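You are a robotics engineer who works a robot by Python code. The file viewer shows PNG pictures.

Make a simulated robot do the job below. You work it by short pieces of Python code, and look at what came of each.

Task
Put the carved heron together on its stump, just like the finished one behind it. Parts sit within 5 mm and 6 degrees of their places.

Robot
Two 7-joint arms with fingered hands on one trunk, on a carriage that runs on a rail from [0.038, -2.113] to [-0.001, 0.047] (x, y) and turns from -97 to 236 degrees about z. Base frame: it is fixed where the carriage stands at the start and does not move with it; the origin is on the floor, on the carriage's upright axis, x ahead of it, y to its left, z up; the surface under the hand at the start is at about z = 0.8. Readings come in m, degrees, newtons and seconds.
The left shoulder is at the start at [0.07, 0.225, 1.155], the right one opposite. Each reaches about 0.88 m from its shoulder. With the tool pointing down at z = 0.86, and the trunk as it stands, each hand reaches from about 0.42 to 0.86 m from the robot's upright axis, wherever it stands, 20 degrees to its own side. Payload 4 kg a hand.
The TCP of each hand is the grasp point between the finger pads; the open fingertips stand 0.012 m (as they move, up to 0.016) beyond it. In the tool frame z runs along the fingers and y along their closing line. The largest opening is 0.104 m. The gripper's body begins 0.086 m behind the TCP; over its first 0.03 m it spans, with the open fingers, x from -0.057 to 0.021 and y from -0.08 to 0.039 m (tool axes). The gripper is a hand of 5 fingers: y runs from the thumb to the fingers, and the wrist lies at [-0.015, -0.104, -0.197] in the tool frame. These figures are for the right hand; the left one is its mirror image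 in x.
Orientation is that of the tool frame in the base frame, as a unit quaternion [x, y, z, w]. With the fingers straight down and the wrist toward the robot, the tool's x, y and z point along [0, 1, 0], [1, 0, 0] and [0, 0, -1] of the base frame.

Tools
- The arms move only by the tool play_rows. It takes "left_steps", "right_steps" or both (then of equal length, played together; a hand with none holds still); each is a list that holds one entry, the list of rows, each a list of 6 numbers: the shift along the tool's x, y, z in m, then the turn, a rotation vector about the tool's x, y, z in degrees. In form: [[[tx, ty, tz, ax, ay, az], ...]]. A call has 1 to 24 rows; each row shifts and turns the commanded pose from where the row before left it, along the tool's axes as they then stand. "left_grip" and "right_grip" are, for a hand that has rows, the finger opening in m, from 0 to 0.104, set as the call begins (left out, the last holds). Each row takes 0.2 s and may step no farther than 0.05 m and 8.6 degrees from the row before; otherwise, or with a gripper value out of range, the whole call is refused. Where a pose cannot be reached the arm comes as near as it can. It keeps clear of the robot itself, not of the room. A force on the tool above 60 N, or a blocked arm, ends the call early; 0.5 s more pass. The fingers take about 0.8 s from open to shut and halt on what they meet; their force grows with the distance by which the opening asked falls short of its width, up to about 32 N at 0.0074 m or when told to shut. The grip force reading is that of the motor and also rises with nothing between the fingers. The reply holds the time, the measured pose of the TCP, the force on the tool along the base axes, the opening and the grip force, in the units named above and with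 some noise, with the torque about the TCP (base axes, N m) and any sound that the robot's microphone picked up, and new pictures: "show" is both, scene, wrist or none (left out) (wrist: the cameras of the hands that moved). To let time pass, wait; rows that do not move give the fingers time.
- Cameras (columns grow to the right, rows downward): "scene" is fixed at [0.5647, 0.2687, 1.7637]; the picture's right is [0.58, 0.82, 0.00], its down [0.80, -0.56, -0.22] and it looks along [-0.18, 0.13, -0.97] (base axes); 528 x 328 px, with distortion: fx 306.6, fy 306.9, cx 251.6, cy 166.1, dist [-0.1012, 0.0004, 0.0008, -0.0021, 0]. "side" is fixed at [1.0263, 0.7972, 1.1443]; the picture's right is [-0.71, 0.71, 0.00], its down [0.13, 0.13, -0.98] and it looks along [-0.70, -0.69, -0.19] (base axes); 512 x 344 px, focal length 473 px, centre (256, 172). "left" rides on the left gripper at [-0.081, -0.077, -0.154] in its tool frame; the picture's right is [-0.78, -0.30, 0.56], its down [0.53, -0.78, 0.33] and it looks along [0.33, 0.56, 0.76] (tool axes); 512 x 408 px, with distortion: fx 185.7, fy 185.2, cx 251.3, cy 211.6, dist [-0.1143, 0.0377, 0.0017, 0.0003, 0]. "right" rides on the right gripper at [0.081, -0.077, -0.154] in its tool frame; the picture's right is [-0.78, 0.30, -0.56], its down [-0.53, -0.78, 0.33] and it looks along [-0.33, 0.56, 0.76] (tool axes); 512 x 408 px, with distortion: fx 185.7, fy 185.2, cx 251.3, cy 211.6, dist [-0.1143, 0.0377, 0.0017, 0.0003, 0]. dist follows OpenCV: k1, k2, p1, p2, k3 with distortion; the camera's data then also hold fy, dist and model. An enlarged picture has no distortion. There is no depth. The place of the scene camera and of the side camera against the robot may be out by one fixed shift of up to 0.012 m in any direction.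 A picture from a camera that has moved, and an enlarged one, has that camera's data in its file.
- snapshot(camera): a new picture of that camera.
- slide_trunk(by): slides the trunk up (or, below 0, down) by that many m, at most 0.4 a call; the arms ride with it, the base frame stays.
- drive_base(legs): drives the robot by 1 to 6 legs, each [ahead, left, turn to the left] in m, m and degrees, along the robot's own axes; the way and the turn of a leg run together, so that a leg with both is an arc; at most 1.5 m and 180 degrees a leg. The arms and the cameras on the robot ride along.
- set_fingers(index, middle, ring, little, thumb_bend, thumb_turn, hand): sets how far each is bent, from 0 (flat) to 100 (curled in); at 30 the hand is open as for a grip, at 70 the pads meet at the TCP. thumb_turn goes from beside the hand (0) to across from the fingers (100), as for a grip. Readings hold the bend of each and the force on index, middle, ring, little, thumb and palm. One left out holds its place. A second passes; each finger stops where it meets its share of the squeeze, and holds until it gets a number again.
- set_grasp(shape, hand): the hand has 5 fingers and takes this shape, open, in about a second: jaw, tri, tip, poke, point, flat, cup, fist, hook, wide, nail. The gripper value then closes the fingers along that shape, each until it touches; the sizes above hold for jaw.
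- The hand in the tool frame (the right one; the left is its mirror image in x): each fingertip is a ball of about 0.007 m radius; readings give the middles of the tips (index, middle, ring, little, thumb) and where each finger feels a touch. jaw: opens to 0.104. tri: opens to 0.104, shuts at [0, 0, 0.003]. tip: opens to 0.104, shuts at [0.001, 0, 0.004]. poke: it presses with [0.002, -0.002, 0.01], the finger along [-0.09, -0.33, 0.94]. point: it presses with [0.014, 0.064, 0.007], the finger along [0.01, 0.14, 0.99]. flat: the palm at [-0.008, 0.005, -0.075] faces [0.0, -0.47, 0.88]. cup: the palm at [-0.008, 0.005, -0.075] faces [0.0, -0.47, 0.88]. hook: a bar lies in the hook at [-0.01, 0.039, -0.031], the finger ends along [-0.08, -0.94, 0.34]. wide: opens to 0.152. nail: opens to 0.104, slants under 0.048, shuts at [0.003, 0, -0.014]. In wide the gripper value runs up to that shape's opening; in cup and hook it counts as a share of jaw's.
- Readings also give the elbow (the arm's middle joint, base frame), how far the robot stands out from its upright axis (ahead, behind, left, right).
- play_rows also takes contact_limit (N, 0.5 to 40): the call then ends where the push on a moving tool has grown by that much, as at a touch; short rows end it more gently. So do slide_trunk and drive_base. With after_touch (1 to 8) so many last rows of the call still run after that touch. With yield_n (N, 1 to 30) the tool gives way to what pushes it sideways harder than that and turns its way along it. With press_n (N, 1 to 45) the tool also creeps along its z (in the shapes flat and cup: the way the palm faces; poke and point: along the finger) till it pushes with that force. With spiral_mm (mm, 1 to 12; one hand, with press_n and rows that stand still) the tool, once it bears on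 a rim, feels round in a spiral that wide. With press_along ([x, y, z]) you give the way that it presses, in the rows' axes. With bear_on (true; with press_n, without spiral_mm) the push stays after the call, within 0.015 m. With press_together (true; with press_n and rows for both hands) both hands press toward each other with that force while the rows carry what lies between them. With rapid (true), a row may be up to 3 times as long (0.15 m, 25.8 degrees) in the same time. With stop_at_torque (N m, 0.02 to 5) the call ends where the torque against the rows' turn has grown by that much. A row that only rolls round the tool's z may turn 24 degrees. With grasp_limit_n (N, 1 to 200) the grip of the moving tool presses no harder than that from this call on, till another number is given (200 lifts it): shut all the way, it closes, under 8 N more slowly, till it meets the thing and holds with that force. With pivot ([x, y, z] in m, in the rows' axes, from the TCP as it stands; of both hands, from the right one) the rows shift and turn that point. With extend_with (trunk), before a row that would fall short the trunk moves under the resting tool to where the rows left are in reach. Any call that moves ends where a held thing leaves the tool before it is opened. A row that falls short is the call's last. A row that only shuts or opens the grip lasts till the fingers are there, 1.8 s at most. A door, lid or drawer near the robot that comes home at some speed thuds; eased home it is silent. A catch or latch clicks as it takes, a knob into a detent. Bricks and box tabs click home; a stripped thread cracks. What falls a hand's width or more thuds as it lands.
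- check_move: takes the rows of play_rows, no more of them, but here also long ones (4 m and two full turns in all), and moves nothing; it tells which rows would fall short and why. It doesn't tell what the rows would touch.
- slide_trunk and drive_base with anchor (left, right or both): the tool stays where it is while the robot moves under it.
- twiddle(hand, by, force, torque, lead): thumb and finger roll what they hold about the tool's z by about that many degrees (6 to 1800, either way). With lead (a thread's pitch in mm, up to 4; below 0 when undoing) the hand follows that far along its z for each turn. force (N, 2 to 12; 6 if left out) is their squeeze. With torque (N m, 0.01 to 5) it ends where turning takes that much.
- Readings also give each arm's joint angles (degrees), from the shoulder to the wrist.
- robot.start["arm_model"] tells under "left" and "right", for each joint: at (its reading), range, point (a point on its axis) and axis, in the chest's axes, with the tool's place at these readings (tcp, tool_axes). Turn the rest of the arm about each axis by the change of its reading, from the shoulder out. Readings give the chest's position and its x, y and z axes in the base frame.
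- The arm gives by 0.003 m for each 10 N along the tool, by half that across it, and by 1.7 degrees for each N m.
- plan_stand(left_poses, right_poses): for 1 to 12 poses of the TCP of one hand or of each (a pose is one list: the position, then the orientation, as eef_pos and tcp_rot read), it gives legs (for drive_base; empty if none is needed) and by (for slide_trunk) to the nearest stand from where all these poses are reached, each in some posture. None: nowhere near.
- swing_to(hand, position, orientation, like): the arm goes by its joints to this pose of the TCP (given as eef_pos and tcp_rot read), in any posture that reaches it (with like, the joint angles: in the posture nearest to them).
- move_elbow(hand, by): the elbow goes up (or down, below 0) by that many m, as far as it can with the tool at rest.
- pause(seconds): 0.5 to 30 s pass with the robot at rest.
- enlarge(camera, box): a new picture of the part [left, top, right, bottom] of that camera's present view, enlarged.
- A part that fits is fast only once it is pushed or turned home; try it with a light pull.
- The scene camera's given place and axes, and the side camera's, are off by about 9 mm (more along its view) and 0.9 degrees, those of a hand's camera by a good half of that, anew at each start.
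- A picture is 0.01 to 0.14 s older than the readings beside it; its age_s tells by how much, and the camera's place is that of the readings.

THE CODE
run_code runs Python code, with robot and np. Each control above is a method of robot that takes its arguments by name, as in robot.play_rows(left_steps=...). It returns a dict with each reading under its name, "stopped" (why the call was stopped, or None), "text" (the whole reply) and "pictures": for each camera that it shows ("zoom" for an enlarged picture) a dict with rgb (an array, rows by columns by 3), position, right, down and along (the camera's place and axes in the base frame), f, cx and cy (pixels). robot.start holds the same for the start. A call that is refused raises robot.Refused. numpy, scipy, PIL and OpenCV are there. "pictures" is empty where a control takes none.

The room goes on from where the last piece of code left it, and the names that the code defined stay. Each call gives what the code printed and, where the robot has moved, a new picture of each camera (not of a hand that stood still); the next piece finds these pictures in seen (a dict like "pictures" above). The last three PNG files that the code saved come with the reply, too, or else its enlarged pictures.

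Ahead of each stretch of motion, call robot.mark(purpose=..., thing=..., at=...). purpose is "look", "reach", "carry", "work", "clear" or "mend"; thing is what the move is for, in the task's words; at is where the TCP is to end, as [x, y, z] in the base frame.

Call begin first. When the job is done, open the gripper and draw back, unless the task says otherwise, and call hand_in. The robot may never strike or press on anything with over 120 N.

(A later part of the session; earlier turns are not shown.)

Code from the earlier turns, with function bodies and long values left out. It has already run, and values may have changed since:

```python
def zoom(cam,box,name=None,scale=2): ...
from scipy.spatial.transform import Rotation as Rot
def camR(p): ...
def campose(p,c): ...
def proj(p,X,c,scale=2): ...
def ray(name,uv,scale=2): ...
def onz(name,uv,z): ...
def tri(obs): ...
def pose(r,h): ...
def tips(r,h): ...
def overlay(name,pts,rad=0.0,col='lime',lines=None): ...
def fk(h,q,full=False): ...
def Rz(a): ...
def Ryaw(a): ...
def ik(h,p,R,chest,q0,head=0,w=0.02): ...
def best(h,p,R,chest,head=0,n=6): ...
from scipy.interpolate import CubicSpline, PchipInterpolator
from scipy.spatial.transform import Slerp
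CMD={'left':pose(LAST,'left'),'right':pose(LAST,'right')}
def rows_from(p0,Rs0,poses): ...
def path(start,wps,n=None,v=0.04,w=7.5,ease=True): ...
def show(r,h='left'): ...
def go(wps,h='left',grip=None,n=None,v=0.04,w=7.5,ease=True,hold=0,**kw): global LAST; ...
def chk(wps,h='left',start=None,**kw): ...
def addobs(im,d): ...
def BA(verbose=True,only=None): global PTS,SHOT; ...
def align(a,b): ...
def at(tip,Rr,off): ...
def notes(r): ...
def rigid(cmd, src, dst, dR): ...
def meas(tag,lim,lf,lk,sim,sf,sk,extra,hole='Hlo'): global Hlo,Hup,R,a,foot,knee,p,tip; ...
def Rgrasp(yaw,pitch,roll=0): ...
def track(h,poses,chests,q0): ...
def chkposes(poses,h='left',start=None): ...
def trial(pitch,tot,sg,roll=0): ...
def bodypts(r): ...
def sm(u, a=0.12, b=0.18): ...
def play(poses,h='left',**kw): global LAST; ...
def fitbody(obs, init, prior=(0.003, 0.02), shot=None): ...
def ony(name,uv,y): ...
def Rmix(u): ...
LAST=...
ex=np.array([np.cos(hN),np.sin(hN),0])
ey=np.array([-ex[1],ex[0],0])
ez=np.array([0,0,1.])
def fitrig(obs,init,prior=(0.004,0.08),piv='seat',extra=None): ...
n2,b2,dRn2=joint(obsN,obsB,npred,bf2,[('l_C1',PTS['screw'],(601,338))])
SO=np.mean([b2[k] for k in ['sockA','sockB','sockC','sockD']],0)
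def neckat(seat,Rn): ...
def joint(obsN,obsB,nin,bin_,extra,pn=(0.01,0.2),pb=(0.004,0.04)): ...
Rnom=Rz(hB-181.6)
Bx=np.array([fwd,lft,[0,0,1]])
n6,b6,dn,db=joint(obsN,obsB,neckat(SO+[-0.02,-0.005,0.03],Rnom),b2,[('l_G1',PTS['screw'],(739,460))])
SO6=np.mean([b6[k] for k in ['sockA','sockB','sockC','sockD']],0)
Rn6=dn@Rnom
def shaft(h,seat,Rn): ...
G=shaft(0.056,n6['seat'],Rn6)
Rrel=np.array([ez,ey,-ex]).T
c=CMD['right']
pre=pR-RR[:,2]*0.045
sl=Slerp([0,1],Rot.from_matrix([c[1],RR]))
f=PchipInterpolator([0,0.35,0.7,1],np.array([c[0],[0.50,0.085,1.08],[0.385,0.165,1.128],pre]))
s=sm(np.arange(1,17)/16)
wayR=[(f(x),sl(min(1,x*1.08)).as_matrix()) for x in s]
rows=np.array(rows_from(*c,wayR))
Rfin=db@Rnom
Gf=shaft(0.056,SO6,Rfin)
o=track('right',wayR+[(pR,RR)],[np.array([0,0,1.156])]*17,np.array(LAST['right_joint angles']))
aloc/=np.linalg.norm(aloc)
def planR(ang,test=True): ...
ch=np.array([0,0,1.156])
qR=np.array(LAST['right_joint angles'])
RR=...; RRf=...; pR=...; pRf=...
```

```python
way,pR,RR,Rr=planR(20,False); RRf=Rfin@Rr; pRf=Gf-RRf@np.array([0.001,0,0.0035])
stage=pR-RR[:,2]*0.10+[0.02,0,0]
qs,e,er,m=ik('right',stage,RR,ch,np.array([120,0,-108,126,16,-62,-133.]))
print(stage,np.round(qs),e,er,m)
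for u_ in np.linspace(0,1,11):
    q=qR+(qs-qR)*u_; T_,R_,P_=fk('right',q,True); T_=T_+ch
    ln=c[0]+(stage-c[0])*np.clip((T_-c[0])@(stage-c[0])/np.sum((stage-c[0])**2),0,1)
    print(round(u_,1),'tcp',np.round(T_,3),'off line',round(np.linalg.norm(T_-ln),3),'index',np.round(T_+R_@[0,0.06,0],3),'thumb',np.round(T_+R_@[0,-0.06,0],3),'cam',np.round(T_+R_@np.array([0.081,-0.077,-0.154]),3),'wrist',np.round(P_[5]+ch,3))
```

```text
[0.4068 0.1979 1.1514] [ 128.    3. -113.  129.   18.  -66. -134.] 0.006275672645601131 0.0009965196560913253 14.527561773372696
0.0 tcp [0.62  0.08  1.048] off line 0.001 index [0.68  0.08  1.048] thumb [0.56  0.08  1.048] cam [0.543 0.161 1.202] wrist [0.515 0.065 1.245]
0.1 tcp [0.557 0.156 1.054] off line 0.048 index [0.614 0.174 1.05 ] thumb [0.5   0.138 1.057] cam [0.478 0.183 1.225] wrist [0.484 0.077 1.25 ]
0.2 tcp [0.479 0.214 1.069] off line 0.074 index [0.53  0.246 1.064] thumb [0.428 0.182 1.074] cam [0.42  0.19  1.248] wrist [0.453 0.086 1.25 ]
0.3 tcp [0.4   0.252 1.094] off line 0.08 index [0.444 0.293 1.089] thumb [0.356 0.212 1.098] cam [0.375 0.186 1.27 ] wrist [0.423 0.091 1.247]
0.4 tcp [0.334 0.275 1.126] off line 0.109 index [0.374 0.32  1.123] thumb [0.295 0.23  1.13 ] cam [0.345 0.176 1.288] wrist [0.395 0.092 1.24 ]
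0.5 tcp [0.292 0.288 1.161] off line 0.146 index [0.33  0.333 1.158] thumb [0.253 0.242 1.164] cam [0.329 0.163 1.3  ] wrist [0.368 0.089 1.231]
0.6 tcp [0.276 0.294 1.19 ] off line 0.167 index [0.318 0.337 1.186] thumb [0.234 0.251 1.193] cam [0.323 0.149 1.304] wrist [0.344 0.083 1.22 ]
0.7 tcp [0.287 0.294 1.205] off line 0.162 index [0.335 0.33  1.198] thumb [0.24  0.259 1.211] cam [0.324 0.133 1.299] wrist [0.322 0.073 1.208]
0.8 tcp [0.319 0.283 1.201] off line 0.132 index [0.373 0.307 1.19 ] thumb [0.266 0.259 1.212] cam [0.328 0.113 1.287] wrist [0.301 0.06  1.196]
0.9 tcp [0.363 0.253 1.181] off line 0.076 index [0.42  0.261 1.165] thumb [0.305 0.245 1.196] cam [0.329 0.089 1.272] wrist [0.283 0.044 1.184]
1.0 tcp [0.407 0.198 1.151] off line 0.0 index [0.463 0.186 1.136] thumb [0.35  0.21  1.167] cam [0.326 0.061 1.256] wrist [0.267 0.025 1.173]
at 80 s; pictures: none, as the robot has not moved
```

```python
def planR(ang,pit,h=0.05,test=True):
    al=ez-(0.42 if h<0.053 else 0.5)*ex; al/=np.linalg.norm(al)
    Rr=Rot.from_rotvec(al*np.radians(ang)).as_matrix()@Rrel@Rot.from_euler('y',-pit,degrees=True).as_matrix()
    G=shaft(h,n6['seat'],Rn6); Gf=shaft(h,SO6,Rfin)
    RR=Rn6@Rr; pR=G-RR@np.array([0.001,0,0.0035]); hz=RR[:,2]*[1,1,0]; pre=pR-hz/np.linalg.norm(hz)*0.045
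    sl=Slerp([0,1],Rot.from_matrix([c[1],RR]))
    f=PchipInterpolator([0,0.35,0.7,1],np.array([c[0],[0.53,0.10,1.08],[0.44,0.175,1.122],pre]))
    way=[(f(x),sl(min(1,x*1.08)).as_matrix()) for x in sm(np.arange(1,16)/15)]
    RRf=Rfin@Rr; pRf=Gf-RRf@np.array([0.001,0,0.0035])
    if test:
        extra=[(pR,RR),(pRf+[0,0,0.03],RRf),(pRf-[0,0,0.005],RRf),(pRf+[0.006,0,0],Rz(5)@RRf),(pRf,Rot.from_rotvec(RRf[:,2]*np.radians(5)).as_matrix()@RRf),(pRf,Rot.from_rotvec(-RRf[:,2]*np.radians(5)).as_matrix()@RRf),(pRf-hz*0.08,RRf)]
        t=robot.check_move(right_steps=[rows_from(*c,way+extra)])['text'].split('\n')[0]
        print(ang,pit,t[:150]); print('    beak in tool',RR.T@(n6['beak']-pR),'left index',RR.T@(tips(LAST,'left')[0]-pR),'left middle',RR.T@(tips(LAST,'left')[1]-pR))
    return way,pR,RR,Rr
for ang in [10,20,30]:
    for pit in [10,18,25]: planR(ang,pit)
```

```text
10 10 every row is in reach
    beak in tool [ 0.0464 -0.0177 -0.0813] left index [ 0.0477  0.0048 -0.0152] left middle [ 0.0543  0.008  -0.0011]
10 18 every row is in reach
    beak in tool [ 0.0341 -0.0177 -0.0868] left index [ 0.0446  0.0048 -0.0215] left middle [ 0.0532  0.008  -0.0085]
10 25 every row is in reach
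    beak in tool [ 0.0229 -0.0177 -0.0902] left index [ 0.0413  0.0048 -0.0266] left middle [ 0.0513  0.008  -0.0147]
20 10 right hand would fall short: row 18, 19, 21, 22 (row 18: joint 5 at its end (1 is at the shoulder); short by 0.03 m and 0.0 degrees; another posture o
    beak in tool [ 0.0454 -0.0335 -0.077 ] left index [ 0.0478 -0.0003 -0.0156] left middle [ 0.0546  0.0051 -0.0022]
20 18 every row is in reach
    beak in tool [ 0.0338 -0.0335 -0.0824] left index [ 0.0447 -0.0003 -0.0219] left middle [ 0.0533  0.0051 -0.0096]
20 25 every row is in reach
    beak in tool [ 0.023  -0.0335 -0.0857] left index [ 0.0412 -0.0003 -0.027 ] left middle [ 0.0513  0.0051 -0.0159]
30 10 right hand would fall short: row 21 (row 21: joint 5 at its end (1 is at the shoulder); short by 0.001 m and 4.0 degrees; another posture of the arm r
    beak in tool [ 0.0438 -0.0483 -0.07  ] left index [ 0.0477 -0.0053 -0.0151] left middle [ 0.0547  0.002  -0.0028]
30 18 every row is in reach
    beak in tool [ 0.0332 -0.0483 -0.0752] left index [ 0.0446 -0.0053 -0.0214] left middle [ 0.0533  0.002  -0.0102]
30 25 every row is in reach
    beak in tool [ 0.0233 -0.0483 -0.0786] left index [ 0.0413 -0.0053 -0.0265] left middle [ 0.0512  0.002  -0.0165]
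at 80 s; pictures: scene, side
```

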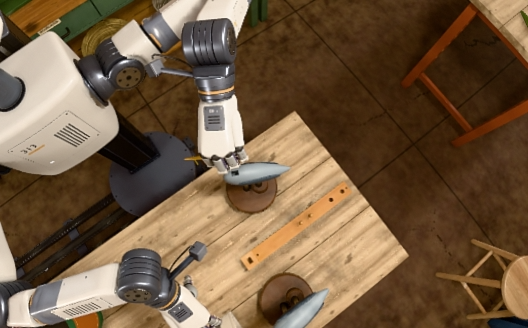

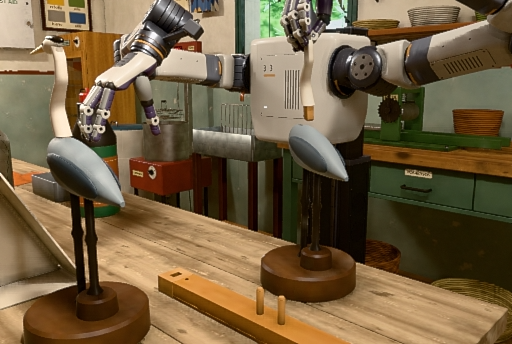

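```python
way,pR,RR,Rr=planR(10,15)
robot.mark(purpose='mend',thing='neck',at=[float(x) for x in pR])
r=robot.set_grasp(shape='tip',hand='right'); LAST=r
def notes(r,h='left'): print([l for l in r['text'].split('\n') if not (l.startswith('left_') or l.startswith('right_') or l.startswith('chest') or l.startswith('time') or l.startswith('robot x') or l.startswith('stands'))], r[h+'_fingertips'], r.get(h+'_touch'))
def play(poses,h='left',**kw):
    global LAST
    r=robot.play_rows(**{h+'_steps':[rows_from(*CMD[h],poses)]},**kw); LAST=r
    CMD[h]=poses[-1] if not r['stopped'] else pose(r,h)
    show(r,h); notes(r,h); return r
r=play(way,h='right',right_grip=0.055); show(r,'left')
TRt=tips(r,'right')
zoom('right',[170,150,350,310],'r_H1'); overlay('r_H1',list(n6.values())+[shaft(0.05,n6['seat'],Rn6),TRt[0],TRt[4]])
zoom('side',[252,10,352,135],'s_H1'); overlay('s_H1',list(n6.values())+[shaft(0.05,n6['seat'],Rn6),TRt[0],TRt[4]])
zoom('left',[200,160,380,310],'l_H1'); overlay('l_H1',list(n6.values())+[shaft(0.05,n6['seat'],Rn6),TRt[0],TRt[4]])
```

```text
10 15 every row is in reach
    beak in tool [ 0.0388 -0.0177 -0.085 ] left index [ 0.0459  0.0048 -0.0192] left middle [ 0.0537  0.008  -0.0057]
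t 84.8 stopped None pos [0.3916 0.2494 1.1418] rot err vs cmd [ 0.15 -0.13  0.1 ] cmd [0.3904 0.2501 1.1426]
  F [0.0, 1.2, 0.3] T [0.01, -0.02, 0.02] gap 0.0543 gf 0.0 ff [0.0, 0.0, 0.0, 0.0, 0.1, 0.0]
  q [99.7, -5.4, -85.6, 118.8, -148.8, 89.8, -2.1] elbow [0.4017, -0.17, 1.2153] chest [-0.0001, -0.0006, 1.1559]
["right joints allow a turn about the tool's z of: [170.0, -30.0]", 'trunk travel left (down, up): [-0.651, 0.289]'] [[0.0005, 0.0339, 0.0042], [-0.0096, -0.0034, -0.0465], [-0.0251, -0.0074, -0.0551], [-0.0357, -0.0092, -0.062], [0.0, -0.0358, 0.0025]] None
t 84.8 stopped None pos [0.4128 0.2944 1.1919] rot err vs cmd [ 0.06 -0.2  -0.14] cmd [0.4128 0.2941 1.1937]
  F [-0.3, 0.9, 1.0] T [0.03, -0.01, 0.0] gap 0.0031 gf 4.7 ff [0.3, 0.2, 0.1, 0.0, 0.2, 0.0]
  q [11.3, 99.2, 27.6, 125.5, 110.4, -66.7, 4.5] elbow [0.0764, 0.5591, 1.2221] chest [-0.0001, -0.0006, 1.1559]
at 85 s; pictures: scene, right, side, r_H1.png, s_H1.png, l_H1.png
```

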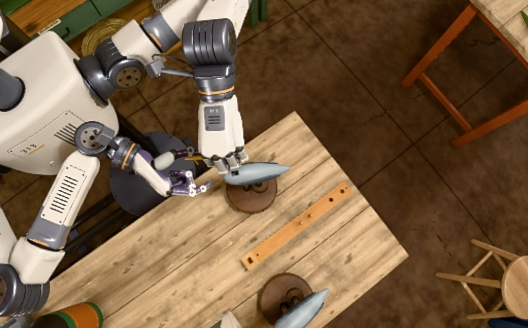

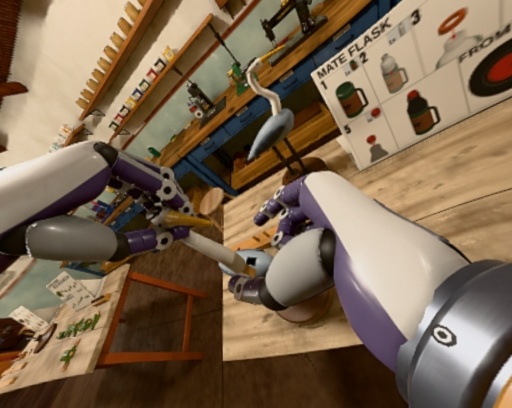

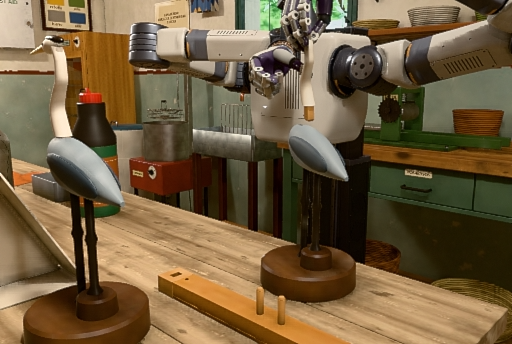

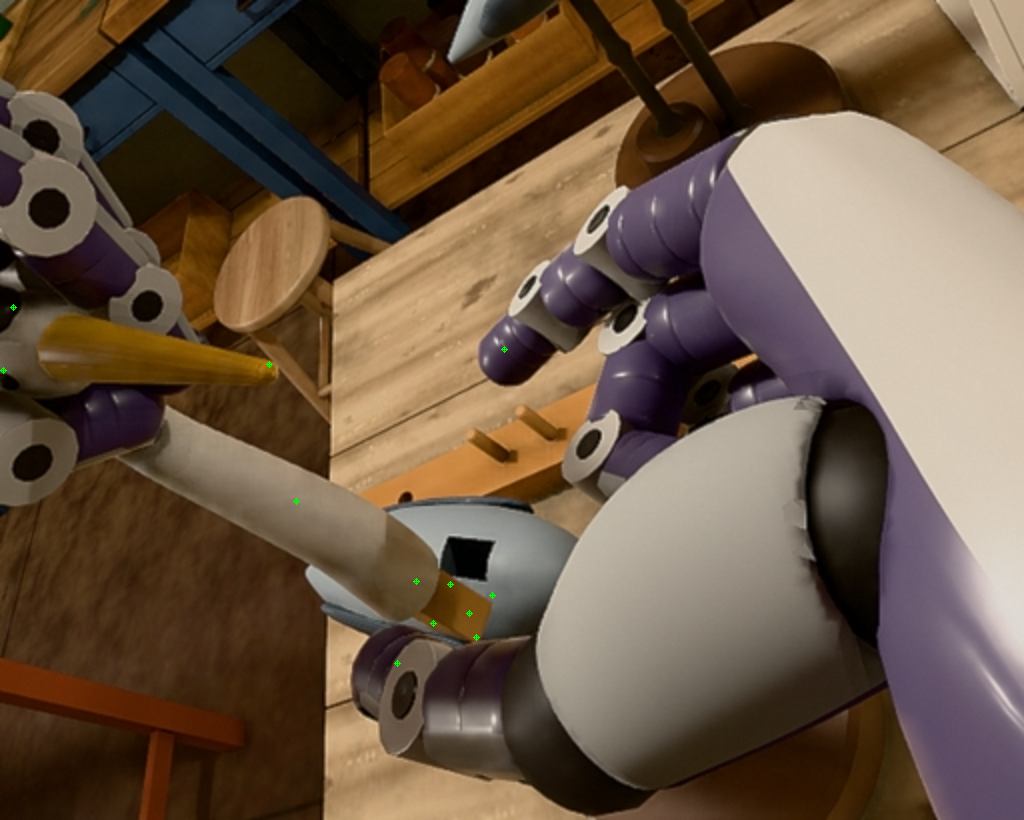

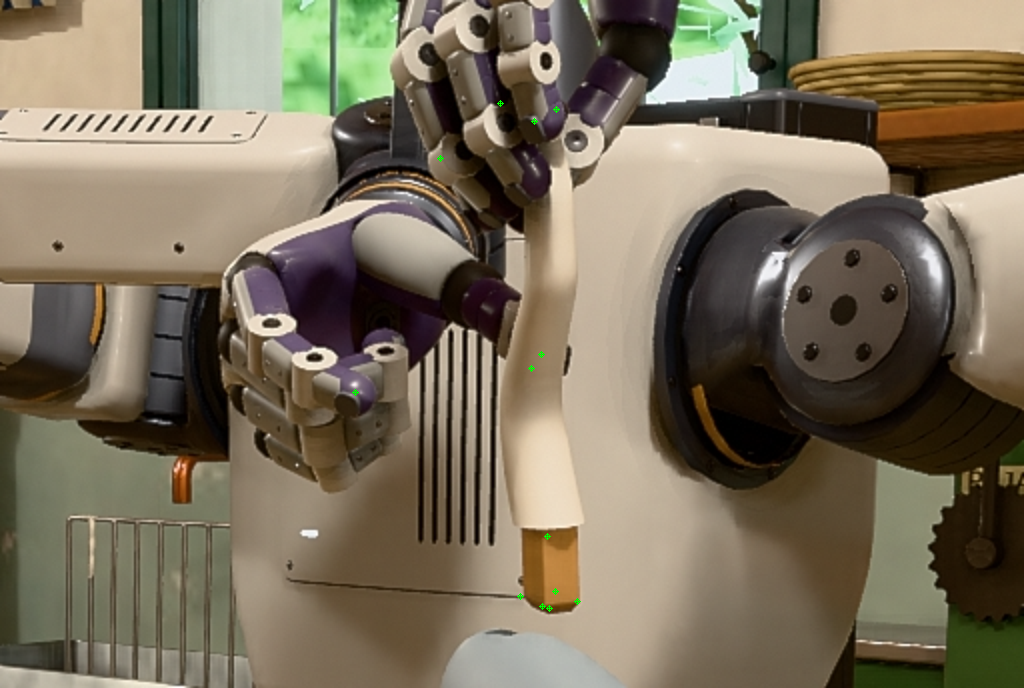

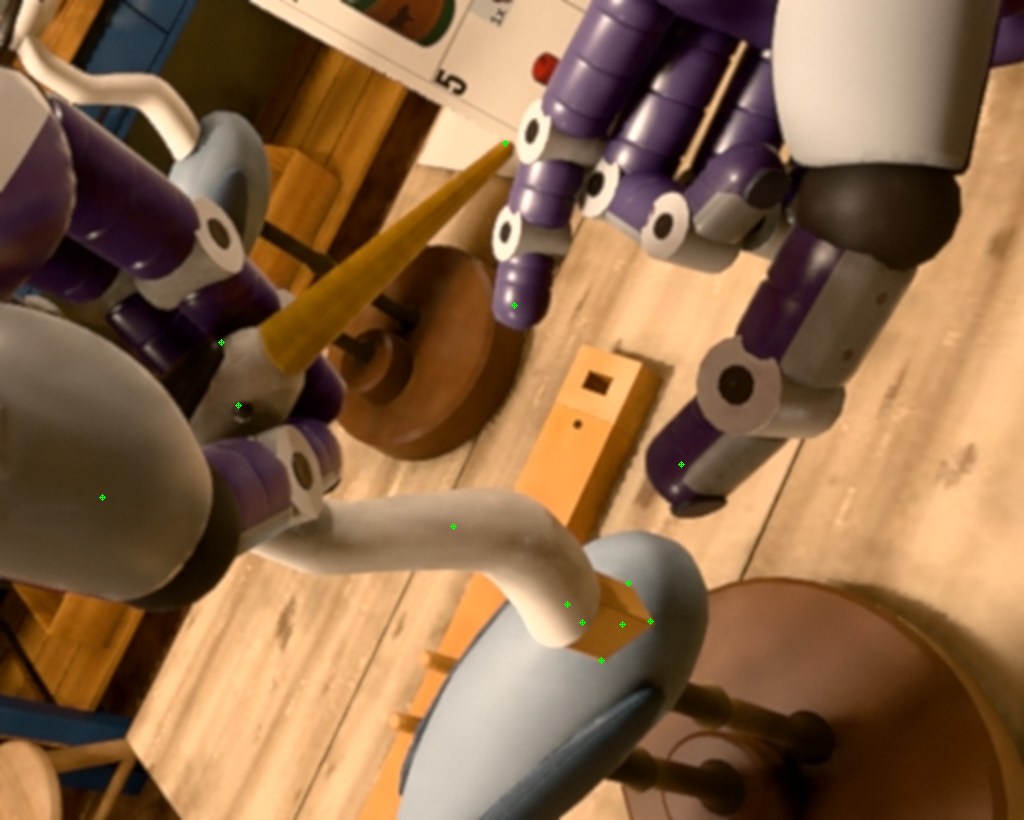

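```python
def go(wps,h='left',grip=None,n=None,v=0.04,w=7.5,ease=True,hold=0,**kw):
    global LAST
    ps=path(CMD[h],wps,n,v,w,ease); rows=rows_from(*CMD[h],ps)+[[0.]*6]*hold
    a={h+'_steps':[rows]}
    if grip is not None: a[h+'_grip']=grip
    r=robot.play_rows(**a,**kw); LAST=r
    CMD[h]=ps[-1] if not r['stopped'] else pose(r,h)
    show(r,h); notes(r,h); return r
Gp=shaft(0.05,n6['seat'],Rn6)+[-0.0006,0.0006,-0.0003]
tgt=Gp-RR@np.array([0.0005,-0.001,0.0035])-np.array([0.001,-0.0006,-0.0006])
r=go([(tgt,RR)],h='right',n=5,grip=0.038)
TRt=tips(r,'right'); print(TRt[0],TRt[4],(TRt[0]+TRt[4])/2-Gp)
zoom('right',[190,190,300,290],'r_I1'); overlay('r_I1',[Gp,TRt[0],TRt[4]])
zoom('side',[272,35,342,125],'s_I1'); overlay('s_I1',[Gp,TRt[0],TRt[4]])
zoom('left',[230,215,330,300],'l_I1'); overlay('l_I1',[Gp,TRt[0],TRt[4]])
```

```text
t 86.0 stopped None pos [0.4017 0.2926 1.143 ] rot err vs cmd [ 0.35 -0.08  0.25] cmd [0.4028 0.2942 1.1432]
  F [-0.1, -0.5, 0.0] T [-0.01, 0.0, -0.02] gap 0.0369 gf 0.1 ff [0.0, 0.0, 0.0, 0.0, 0.1, 0.0]
  q [106.2, -10.9, -89.6, 109.3, -145.3, 82.8, 1.8] elbow [0.3866, -0.1399, 1.2487] chest [-0.0002, -0.0005, 1.1558]
["right joints allow a turn about the tool's z of: [200.0, -30.0]", 'trunk travel left (down, up): [-0.651, 0.289]'] [[0.0001, 0.0251, 0.0038], [-0.0096, -0.0034, -0.0465], [-0.0254, -0.0077, -0.0565], [-0.0357, -0.0092, -0.062], [0.0007, -0.0257, 0.0031]] None
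[0.426  0.2877 1.1376] [0.3789 0.3042 1.147 ] [-0.0015 -0.0013  0.0003]
at 86 s; pictures: scene, right, side, r_I1.png, s_I1.png, l_I1.png
```

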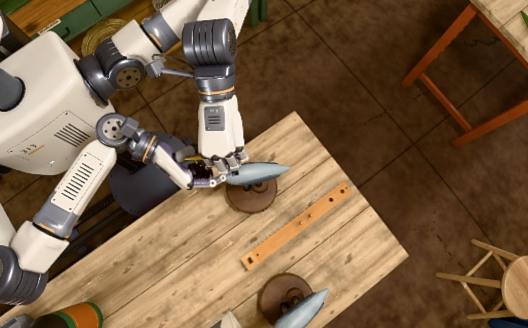

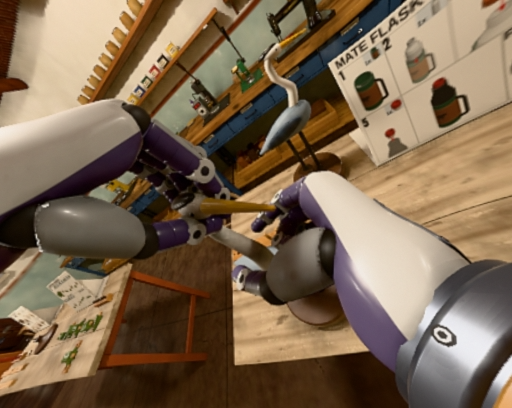

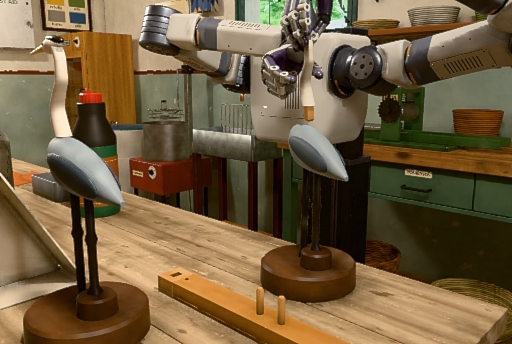

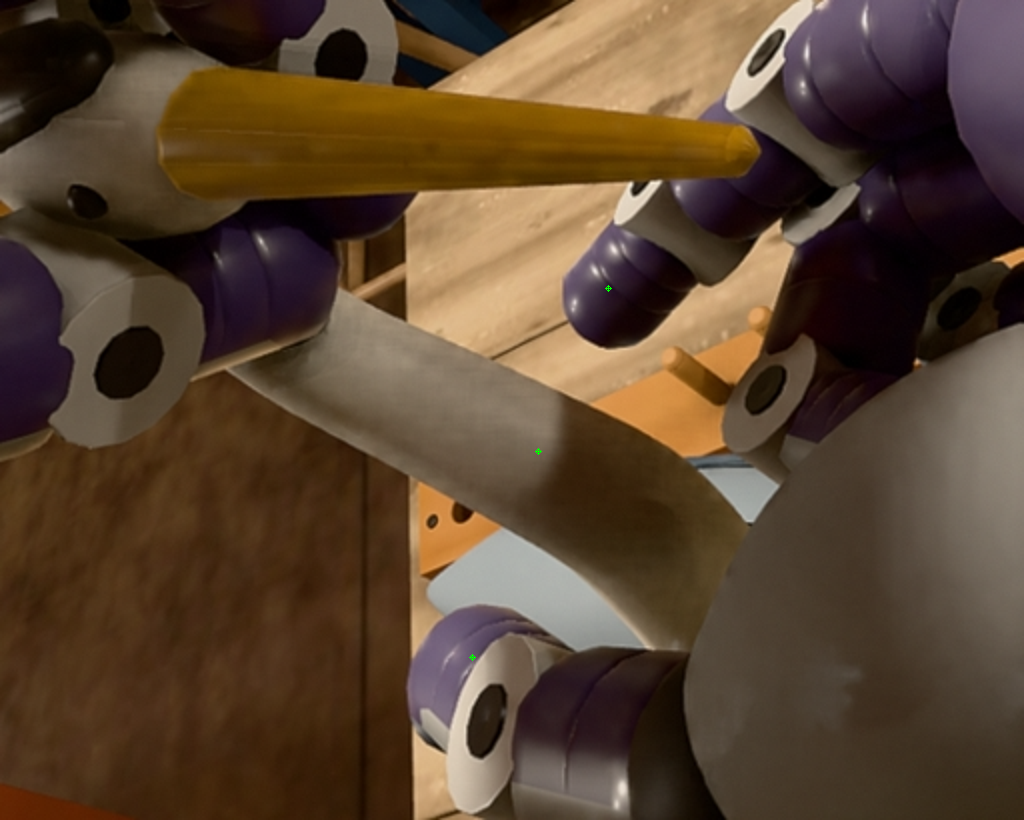

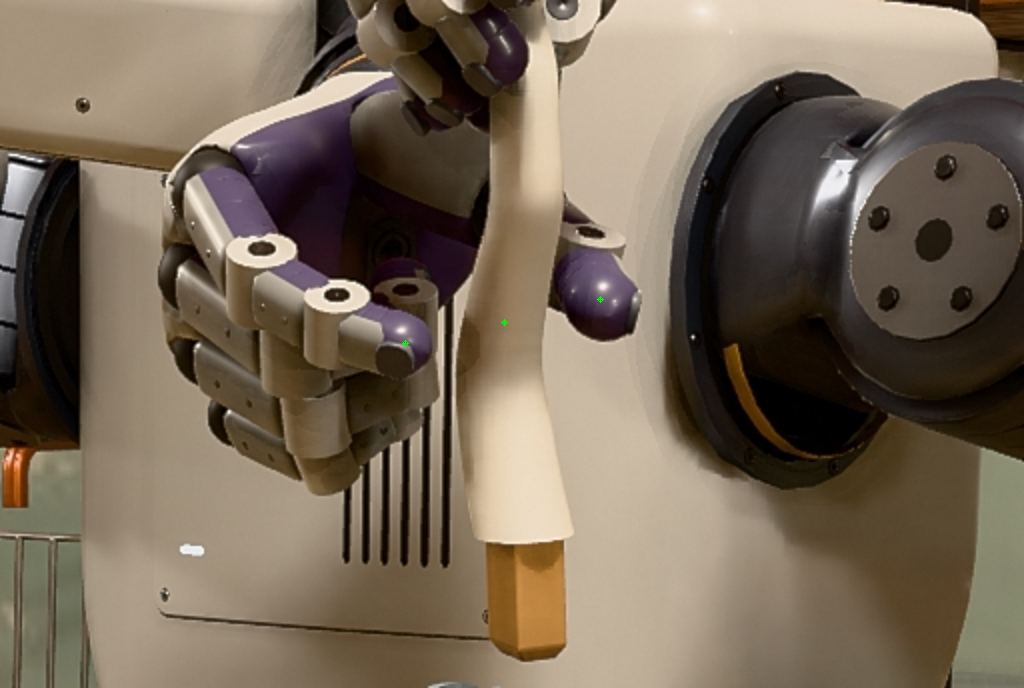

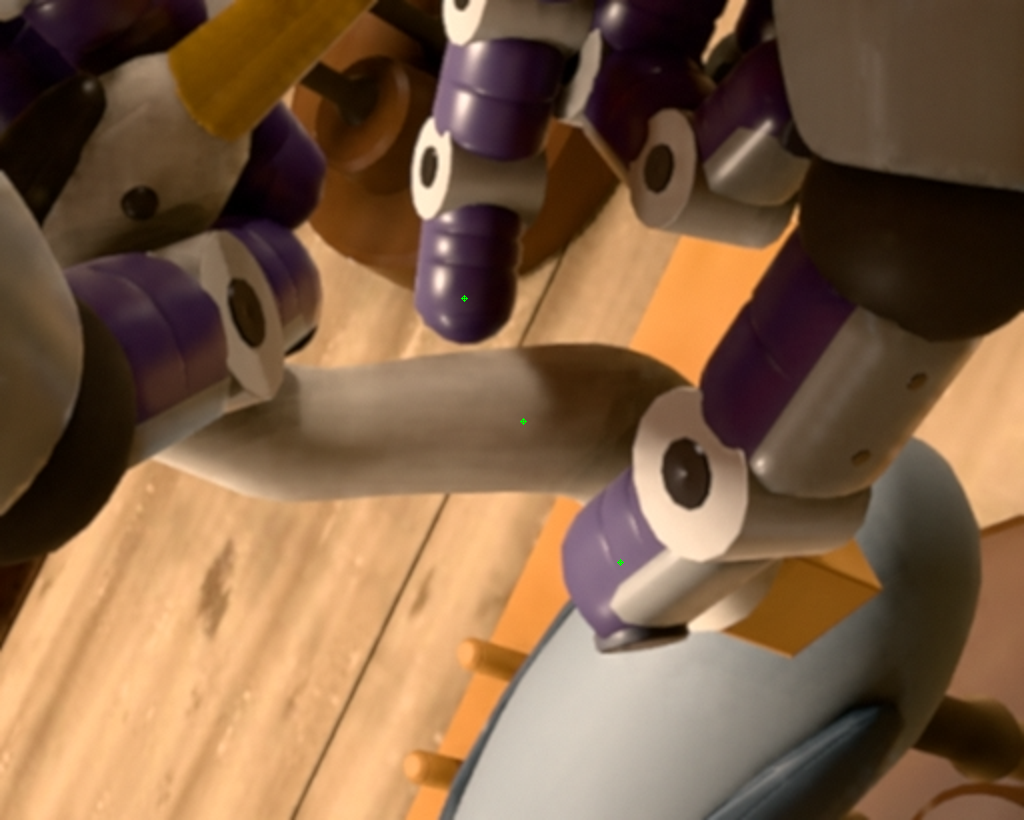

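```python
c=CMD['right']
r=go([(c[0]+[0.0008,0.001,0],c[1])],h='right',n=1,hold=4,grip=0.0,grasp_limit_n=12); show(r,'left')
zoom('right',[190,190,300,290],'r_J1')
zoom('side',[272,35,342,125],'s_J1')
zoom('left',[230,215,330,300],'l_J1')
```

```text
t 87.5 stopped None pos [0.4026 0.2938 1.1416] rot err vs cmd [ 0.35 -0.08  0.25] cmd [0.4036 0.2952 1.1432]
  F [-0.8, 0.4, 0.2] T [-0.02, 0.04, 0.04] gap 0.0134 gf 11.7 ff [10.3, 0.1, 0.1, 0.0, 10.0, 0.0]
  q [106.2, -10.9, -89.6, 109.1, -145.4, 82.7, 1.7] elbow [0.3866, -0.1399, 1.2487] chest [-0.0002, -0.0007, 1.1558]
["right joints allow a turn about the tool's z of: [200.0, -30.0]", 'trunk travel left (down, up): [-0.651, 0.289]'] [[0.0004, 0.0127, 0.0045], [-0.0086, -0.004, -0.0491], [-0.0253, -0.0075, -0.0581], [-0.0353, -0.0083, -0.0647], [-0.0006, -0.0138, 0.0025]] [[0.0012, 0.0083, 0.0032], None, None, None, [0.0005, -0.009, 0.0035]]
t 87.5 stopped None pos [0.4128 0.2943 1.1922] rot err vs cmd [ 0.01 -0.09 -0.15] cmd [0.4128 0.2941 1.1937]
  F [-0.1, 0.3, 0.2] T [-0.01, -0.03, 0.01] gap 0.0031 gf 5.2 ff [0.0, 0.2, 0.2, 0.1, 0.1, 0.0]
  q [11.3, 99.2, 27.6, 125.4, 110.4, -66.7, 4.5] elbow [0.0764, 0.5591, 1.2221] chest [-0.0002, -0.0007, 1.1558]
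at 88 s; pictures: scene, right, side, r_J1.png, s_J1.png, l_J1.png
```

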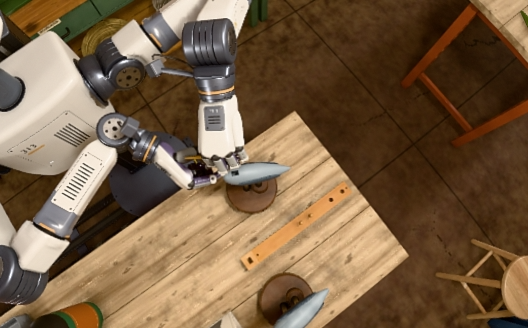

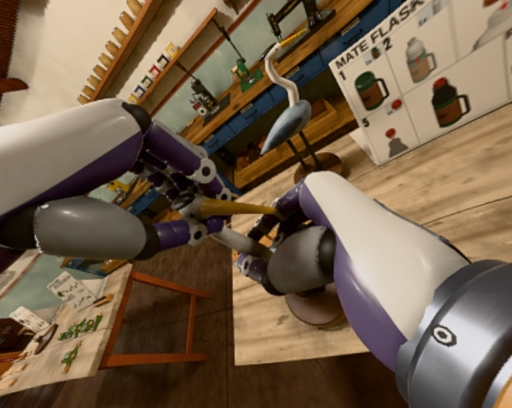

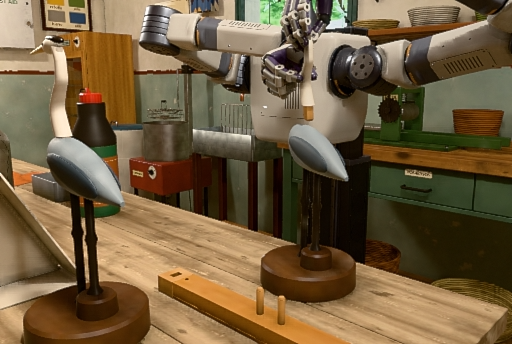

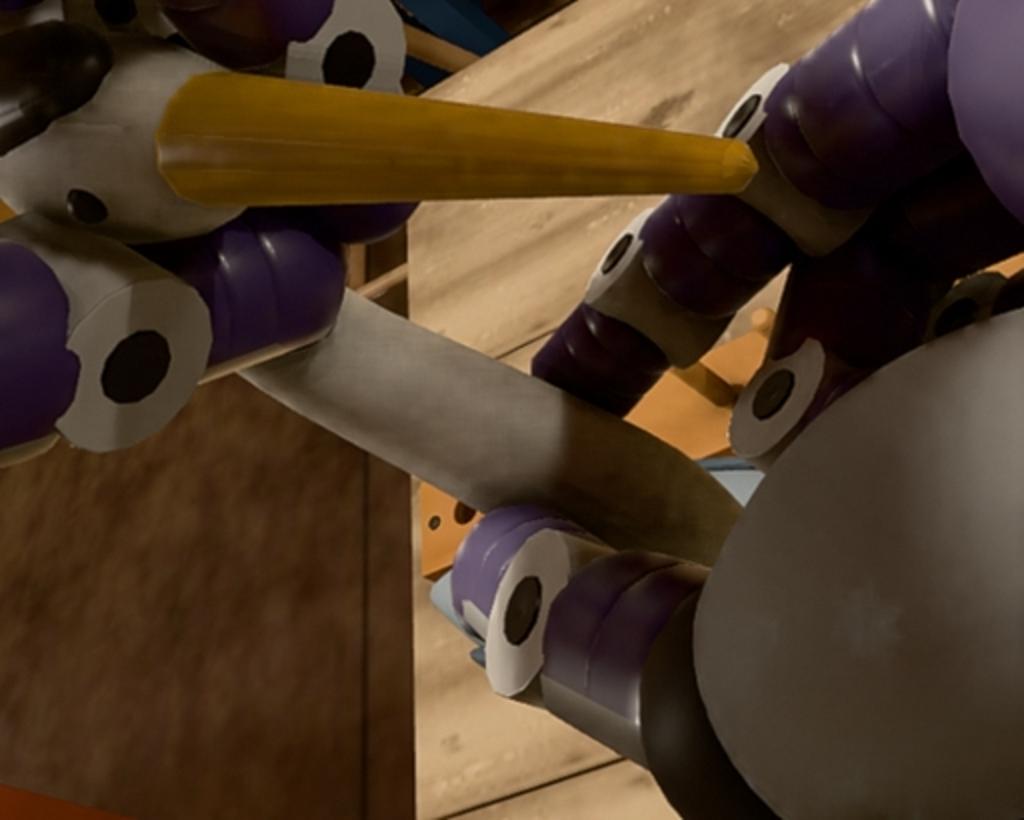

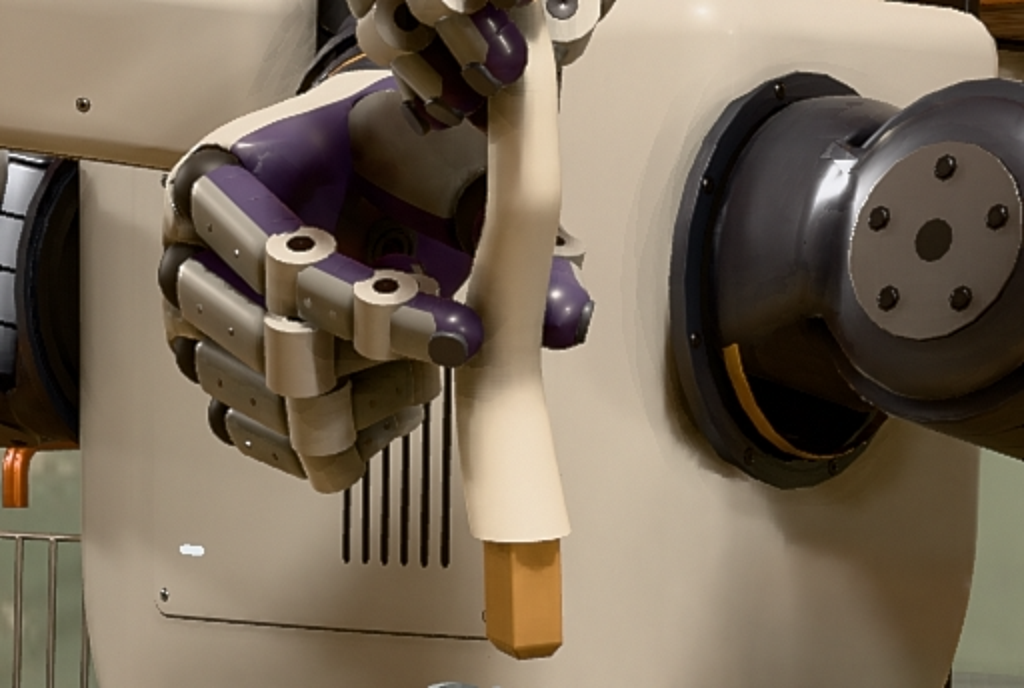

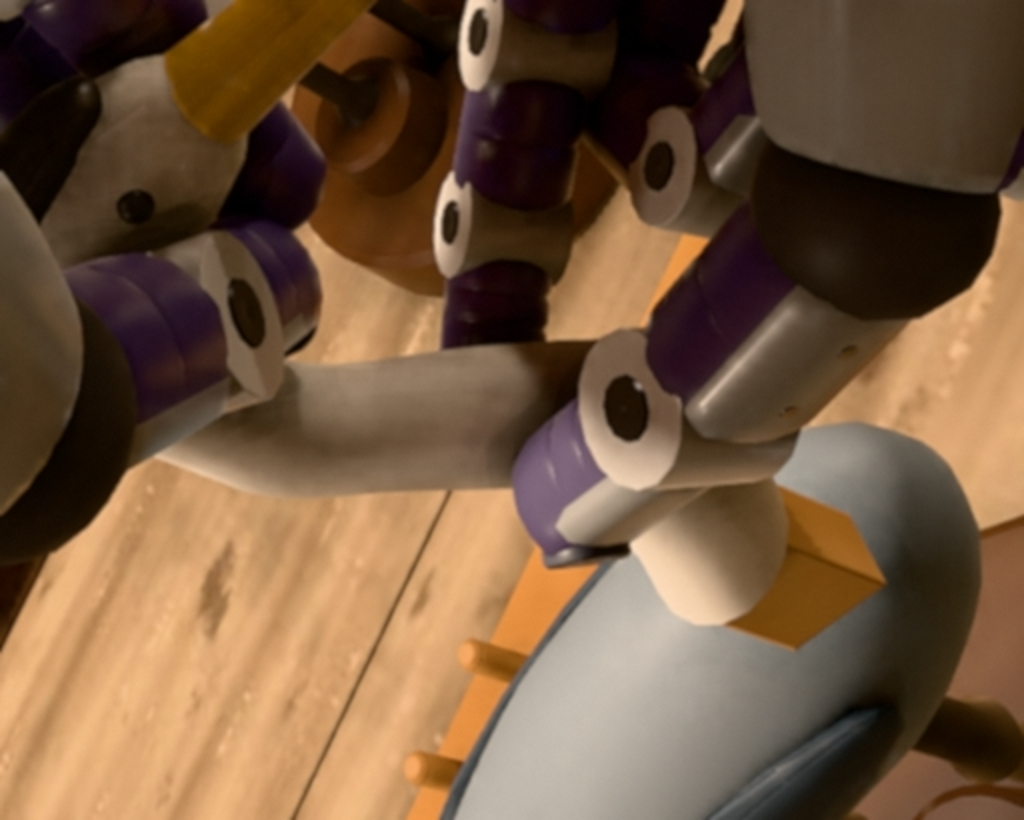

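```python
c=CMD['left']; away=c[0]-c[1][:,2]*0.07+[-0.01,0.055,0.005]
_=chk([(c[0]-c[1][:,2]*0.055,c[1]),(away,c[1])])
robot.mark(purpose='clear',thing='neck',at=[float(x) for x in away])
r=robot.play_rows(left_steps=[[[0]*6]],left_grip=0.065); LAST=r; show(r,'right'); print(r['left_finger forces'])
if r['right_finger forces'][0]>5:
    r=go([(c[0]-c[1][:,2]*0.055,c[1]),(away,c[1])],n=6); show(r,'right')
zoom('side',[262,10,352,135],'s_K1'); zoom('right',[160,180,300,290],'r_K1')
zoom('side',[277,100,327,135],'s_K2')
zoom('left',[260,190,360,280],'l_K1')
zoom('scene',[175,135,275,205],'c_K1')
```

```text
5 every row is in reach
left fingertips at the last pose, as now bent (base frame): [[0.387, 0.343, 1.263], [0.396, 0.355, 1.265], [0.404, 0.372, 1.27], [0.411, 0.383, 1.284], [0.381, 0.353, 1.263]]
t 88.7 stopped None pos [0.4026 0.2938 1.1416] rot err vs cmd [ 0.35 -0.08  0.25] cmd [0.4036 0.2952 1.1432]
  F [-0.4, -0.3, 0.4] T [-0.01, 0.02, 0.0] gap 0.0113 gf 11.7 ff [11.2, 0.0, 0.1, 0.0, 11.0, 0.1]
  q [106.2, -10.9, -89.6, 109.1, -145.4, 82.7, 1.7] elbow [0.3866, -0.1399, 1.2487] chest [-0.0002, -0.0007, 1.1558]
[0.0, 0.0, 0.1, 0.1, 0.1, 0.0]
t 90.3 stopped None pos [0.387  0.3499 1.2636] rot err vs cmd [-0.2  -0.2  -0.17] cmd [0.3861 0.3501 1.2667]
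  F [0.9, -0.9, -0.3] T [-0.05, 0.01, -0.01] gap 0.064 gf 0.0 ff [0.0, 0.1, 0.0, 0.0, 0.0, 0.0]
  q [18.5, 99.2, 31.4, 113.1, 118.7, -80.6, -4.1] elbow [0.067, 0.5591, 1.2203] chest [-0.0002, -0.0006, 1.1558]
["left joints allow a turn about the tool's z of: [130.0, -170.0]", 'trunk travel left (down, up): [-0.651, 0.289]'] [[-0.0062, 0.0404, 0.0048], [0.0116, 0.0389, 0.0041], [0.0283, 0.0399, 0.0002], [0.0421, 0.04, -0.0118], [-0.0008, -0.0407, 0.0023]] None
t 90.3 stopped None pos [0.4027 0.2939 1.1416] rot err vs cmd [ 0.35 -0.08  0.25] cmd [0.4036 0.2952 1.1432]
  F [0.4, -0.1, -0.2] T [-0.02, 0.02, 0.02] gap 0.0113 gf 12.0 ff [11.1, 0.0, 0.0, 0.1, 11.0, 0.0]
  q [106.2, -10.9, -89.6, 109.1, -145.4, 82.7, 1.7] elbow [0.3866, -0.1399, 1.2487] chest [-0.0002, -0.0006, 1.1558]
at 90 s; pictures: scene, left, side, s_K2.png, l_K1.png, c_K1.png
```

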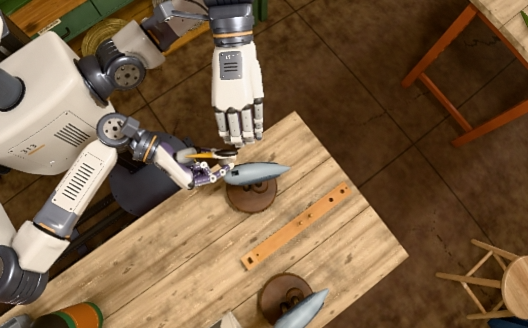

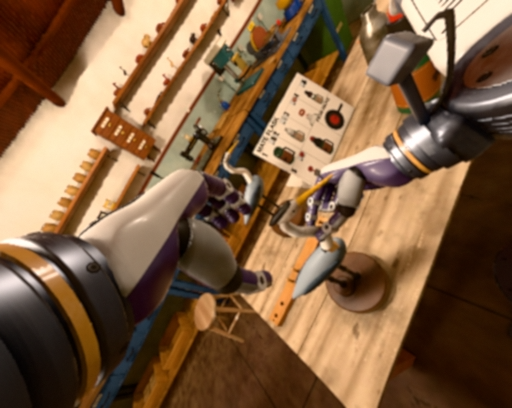

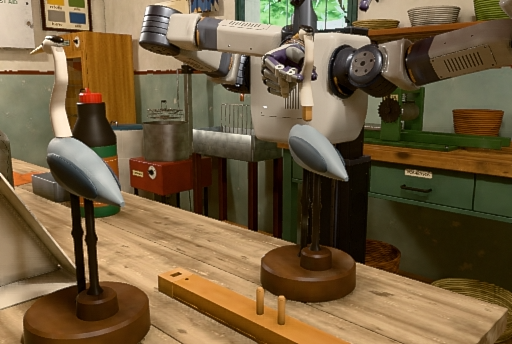

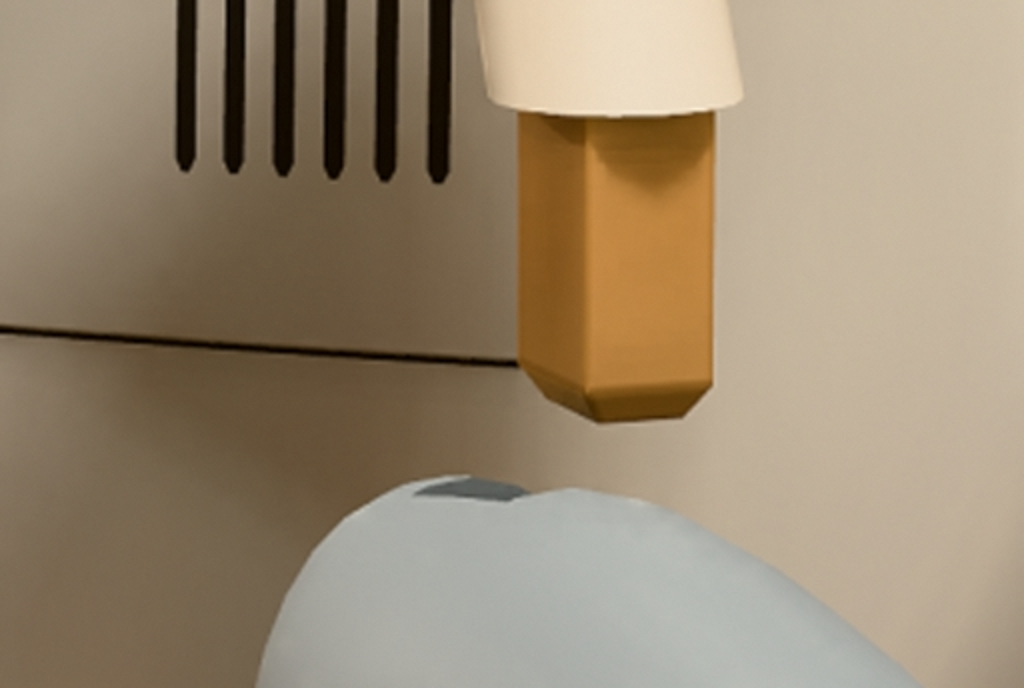

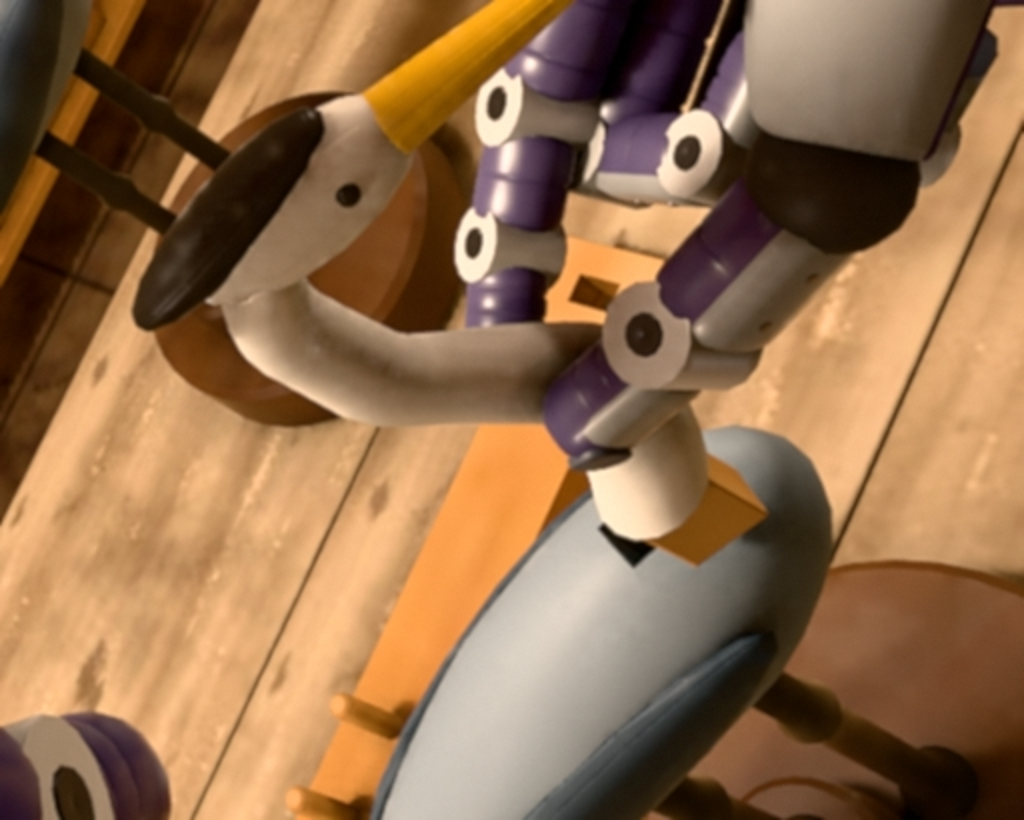

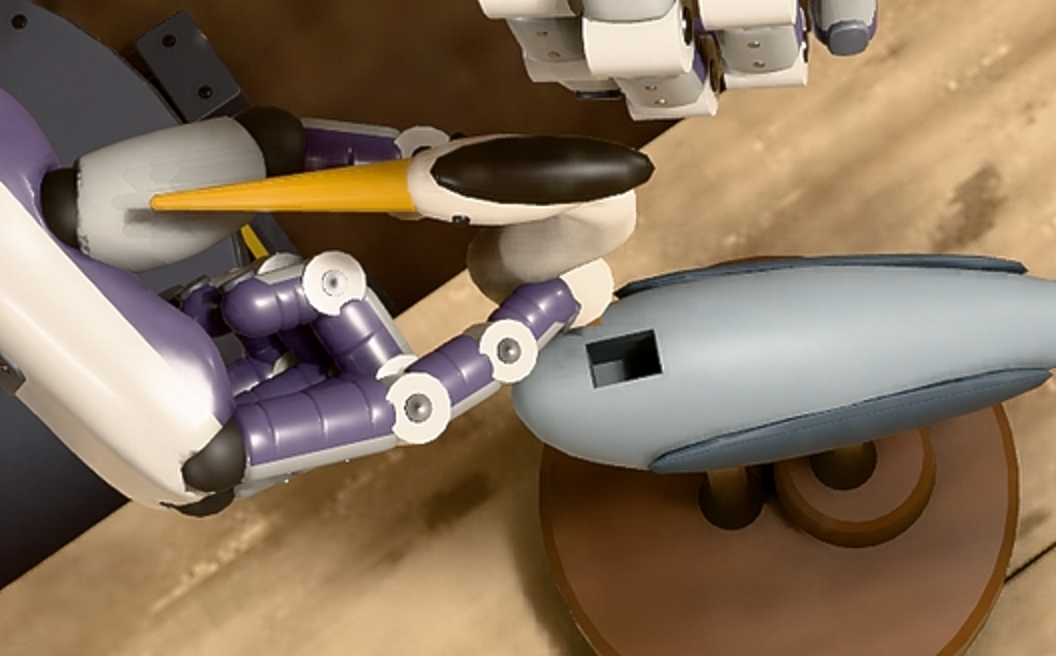

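```python
obsN={('c_K1','beak'):(153,202),('c_K1','capR'):(654,168),('c_K1','capF'):(433,172),('l_K1','eyeP'):(348,195),('l_K1','capR'):(143,322),('l_K1','capF'):(316,116),
 ('l_K1','tFP'):(768,513),('l_K1','tRP'):(697,566),('s_K2','tFM'):(518,366),('s_K2','tRM'):(585,394),('s_K2','tRP'):(713,385)}
obsB={('s_F0','tail'):(784,551),('c_G1','tail'):(1012,219),('s_K2','sockA'):(415,494),('s_K2','sockD'):(517,501),('c_G1','wNF'):(553,366),('c_G1','wNR'):(932,282),('c_G1','wFR'):(908,186),
 ('c_K1','sockB'):(586,344),('c_K1','sockA'):(594,389),('c_K1','sockC'):(653,329),('c_K1','sockD'):(662,374),('l_K1','sockC'):(634,568),('l_K1','sockD'):(599,529)}
n7,b7,dn,db=joint(obsN,obsB,neckat(SO+[-0.02,-0.005,0.03],Rnom),b2,[('l_K1',PTS['LfootS'],(942,785))])
SO7=np.mean([b7[k] for k in ['sockA','sockB','sockC','sockD']],0)
print('socket',SO7,'tip off (fwd,left,up)',Bx@(n7['tip']-SO7))
print('body roll,pitch,yaw',Bx@np.degrees(Rot.from_matrix(db).as_rotvec()),'neck',Bx@np.degrees(Rot.from_matrix(dn).as_rotvec()))
dR=db@dn.T; goal=SO7+db@np.array([0,0,0.005])
w1=rigid(CMD['right'],n7['tip'],goal,dR)
n8={k:goal+dR@(v-n7['tip']) for k,v in n7.items()}
_=chk([w1,(w1[0]-[0,0,0.033],w1[1])],h='right',n=10)
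```

```text
neck [-1.4566  4.6371 -1.3462] [ -4.2018   4.7555 -10.1065] body [-5.3859  3.1848  0.0717] [-0.6751 -1.8325 -2.1595] shot [ 0.9481  1.069  -0.7879] [ 0.0686 -0.0181  0.0157] 
res [ 0.4  0.  -0.8 -0.8  0.4  0.8 -0.5 -0.6 -3.7 -0.3  3.3  0.9  0.2 -0.1  0.5  0.8 -0.7 -1.4 -0.1  0.5 -0.2  0.5  0.7  0.   0.1  1.  -0.6 -0.4 -1.4  0.7 -0.8
  0.3 -0.2 -0.1 -0.  -0.1  0.2 -0.   0.5 -0.6  0.5  0.3  0.6 -0.8  0.5  0.   0.5  0.4 -1.1 -1.3  0.6  0.5]
socket [0.4211 0.3056 1.0632] tip off (fwd,left,up) [ 0.011  -0.0152  0.0062]
body roll,pitch,yaw [ 1.9529  0.0056 -2.1595] neck [ -2.9939  -5.5953 -10.1065]
10 every row is in reach
right fingertips at the last pose, as now bent (base frame): [[0.428, 0.297, 1.107], [0.401, 0.238, 1.115], [0.395, 0.229, 1.1], [0.392, 0.221, 1.09], [0.401, 0.301, 1.108]]
at 90 s; pictures: scene, side
```

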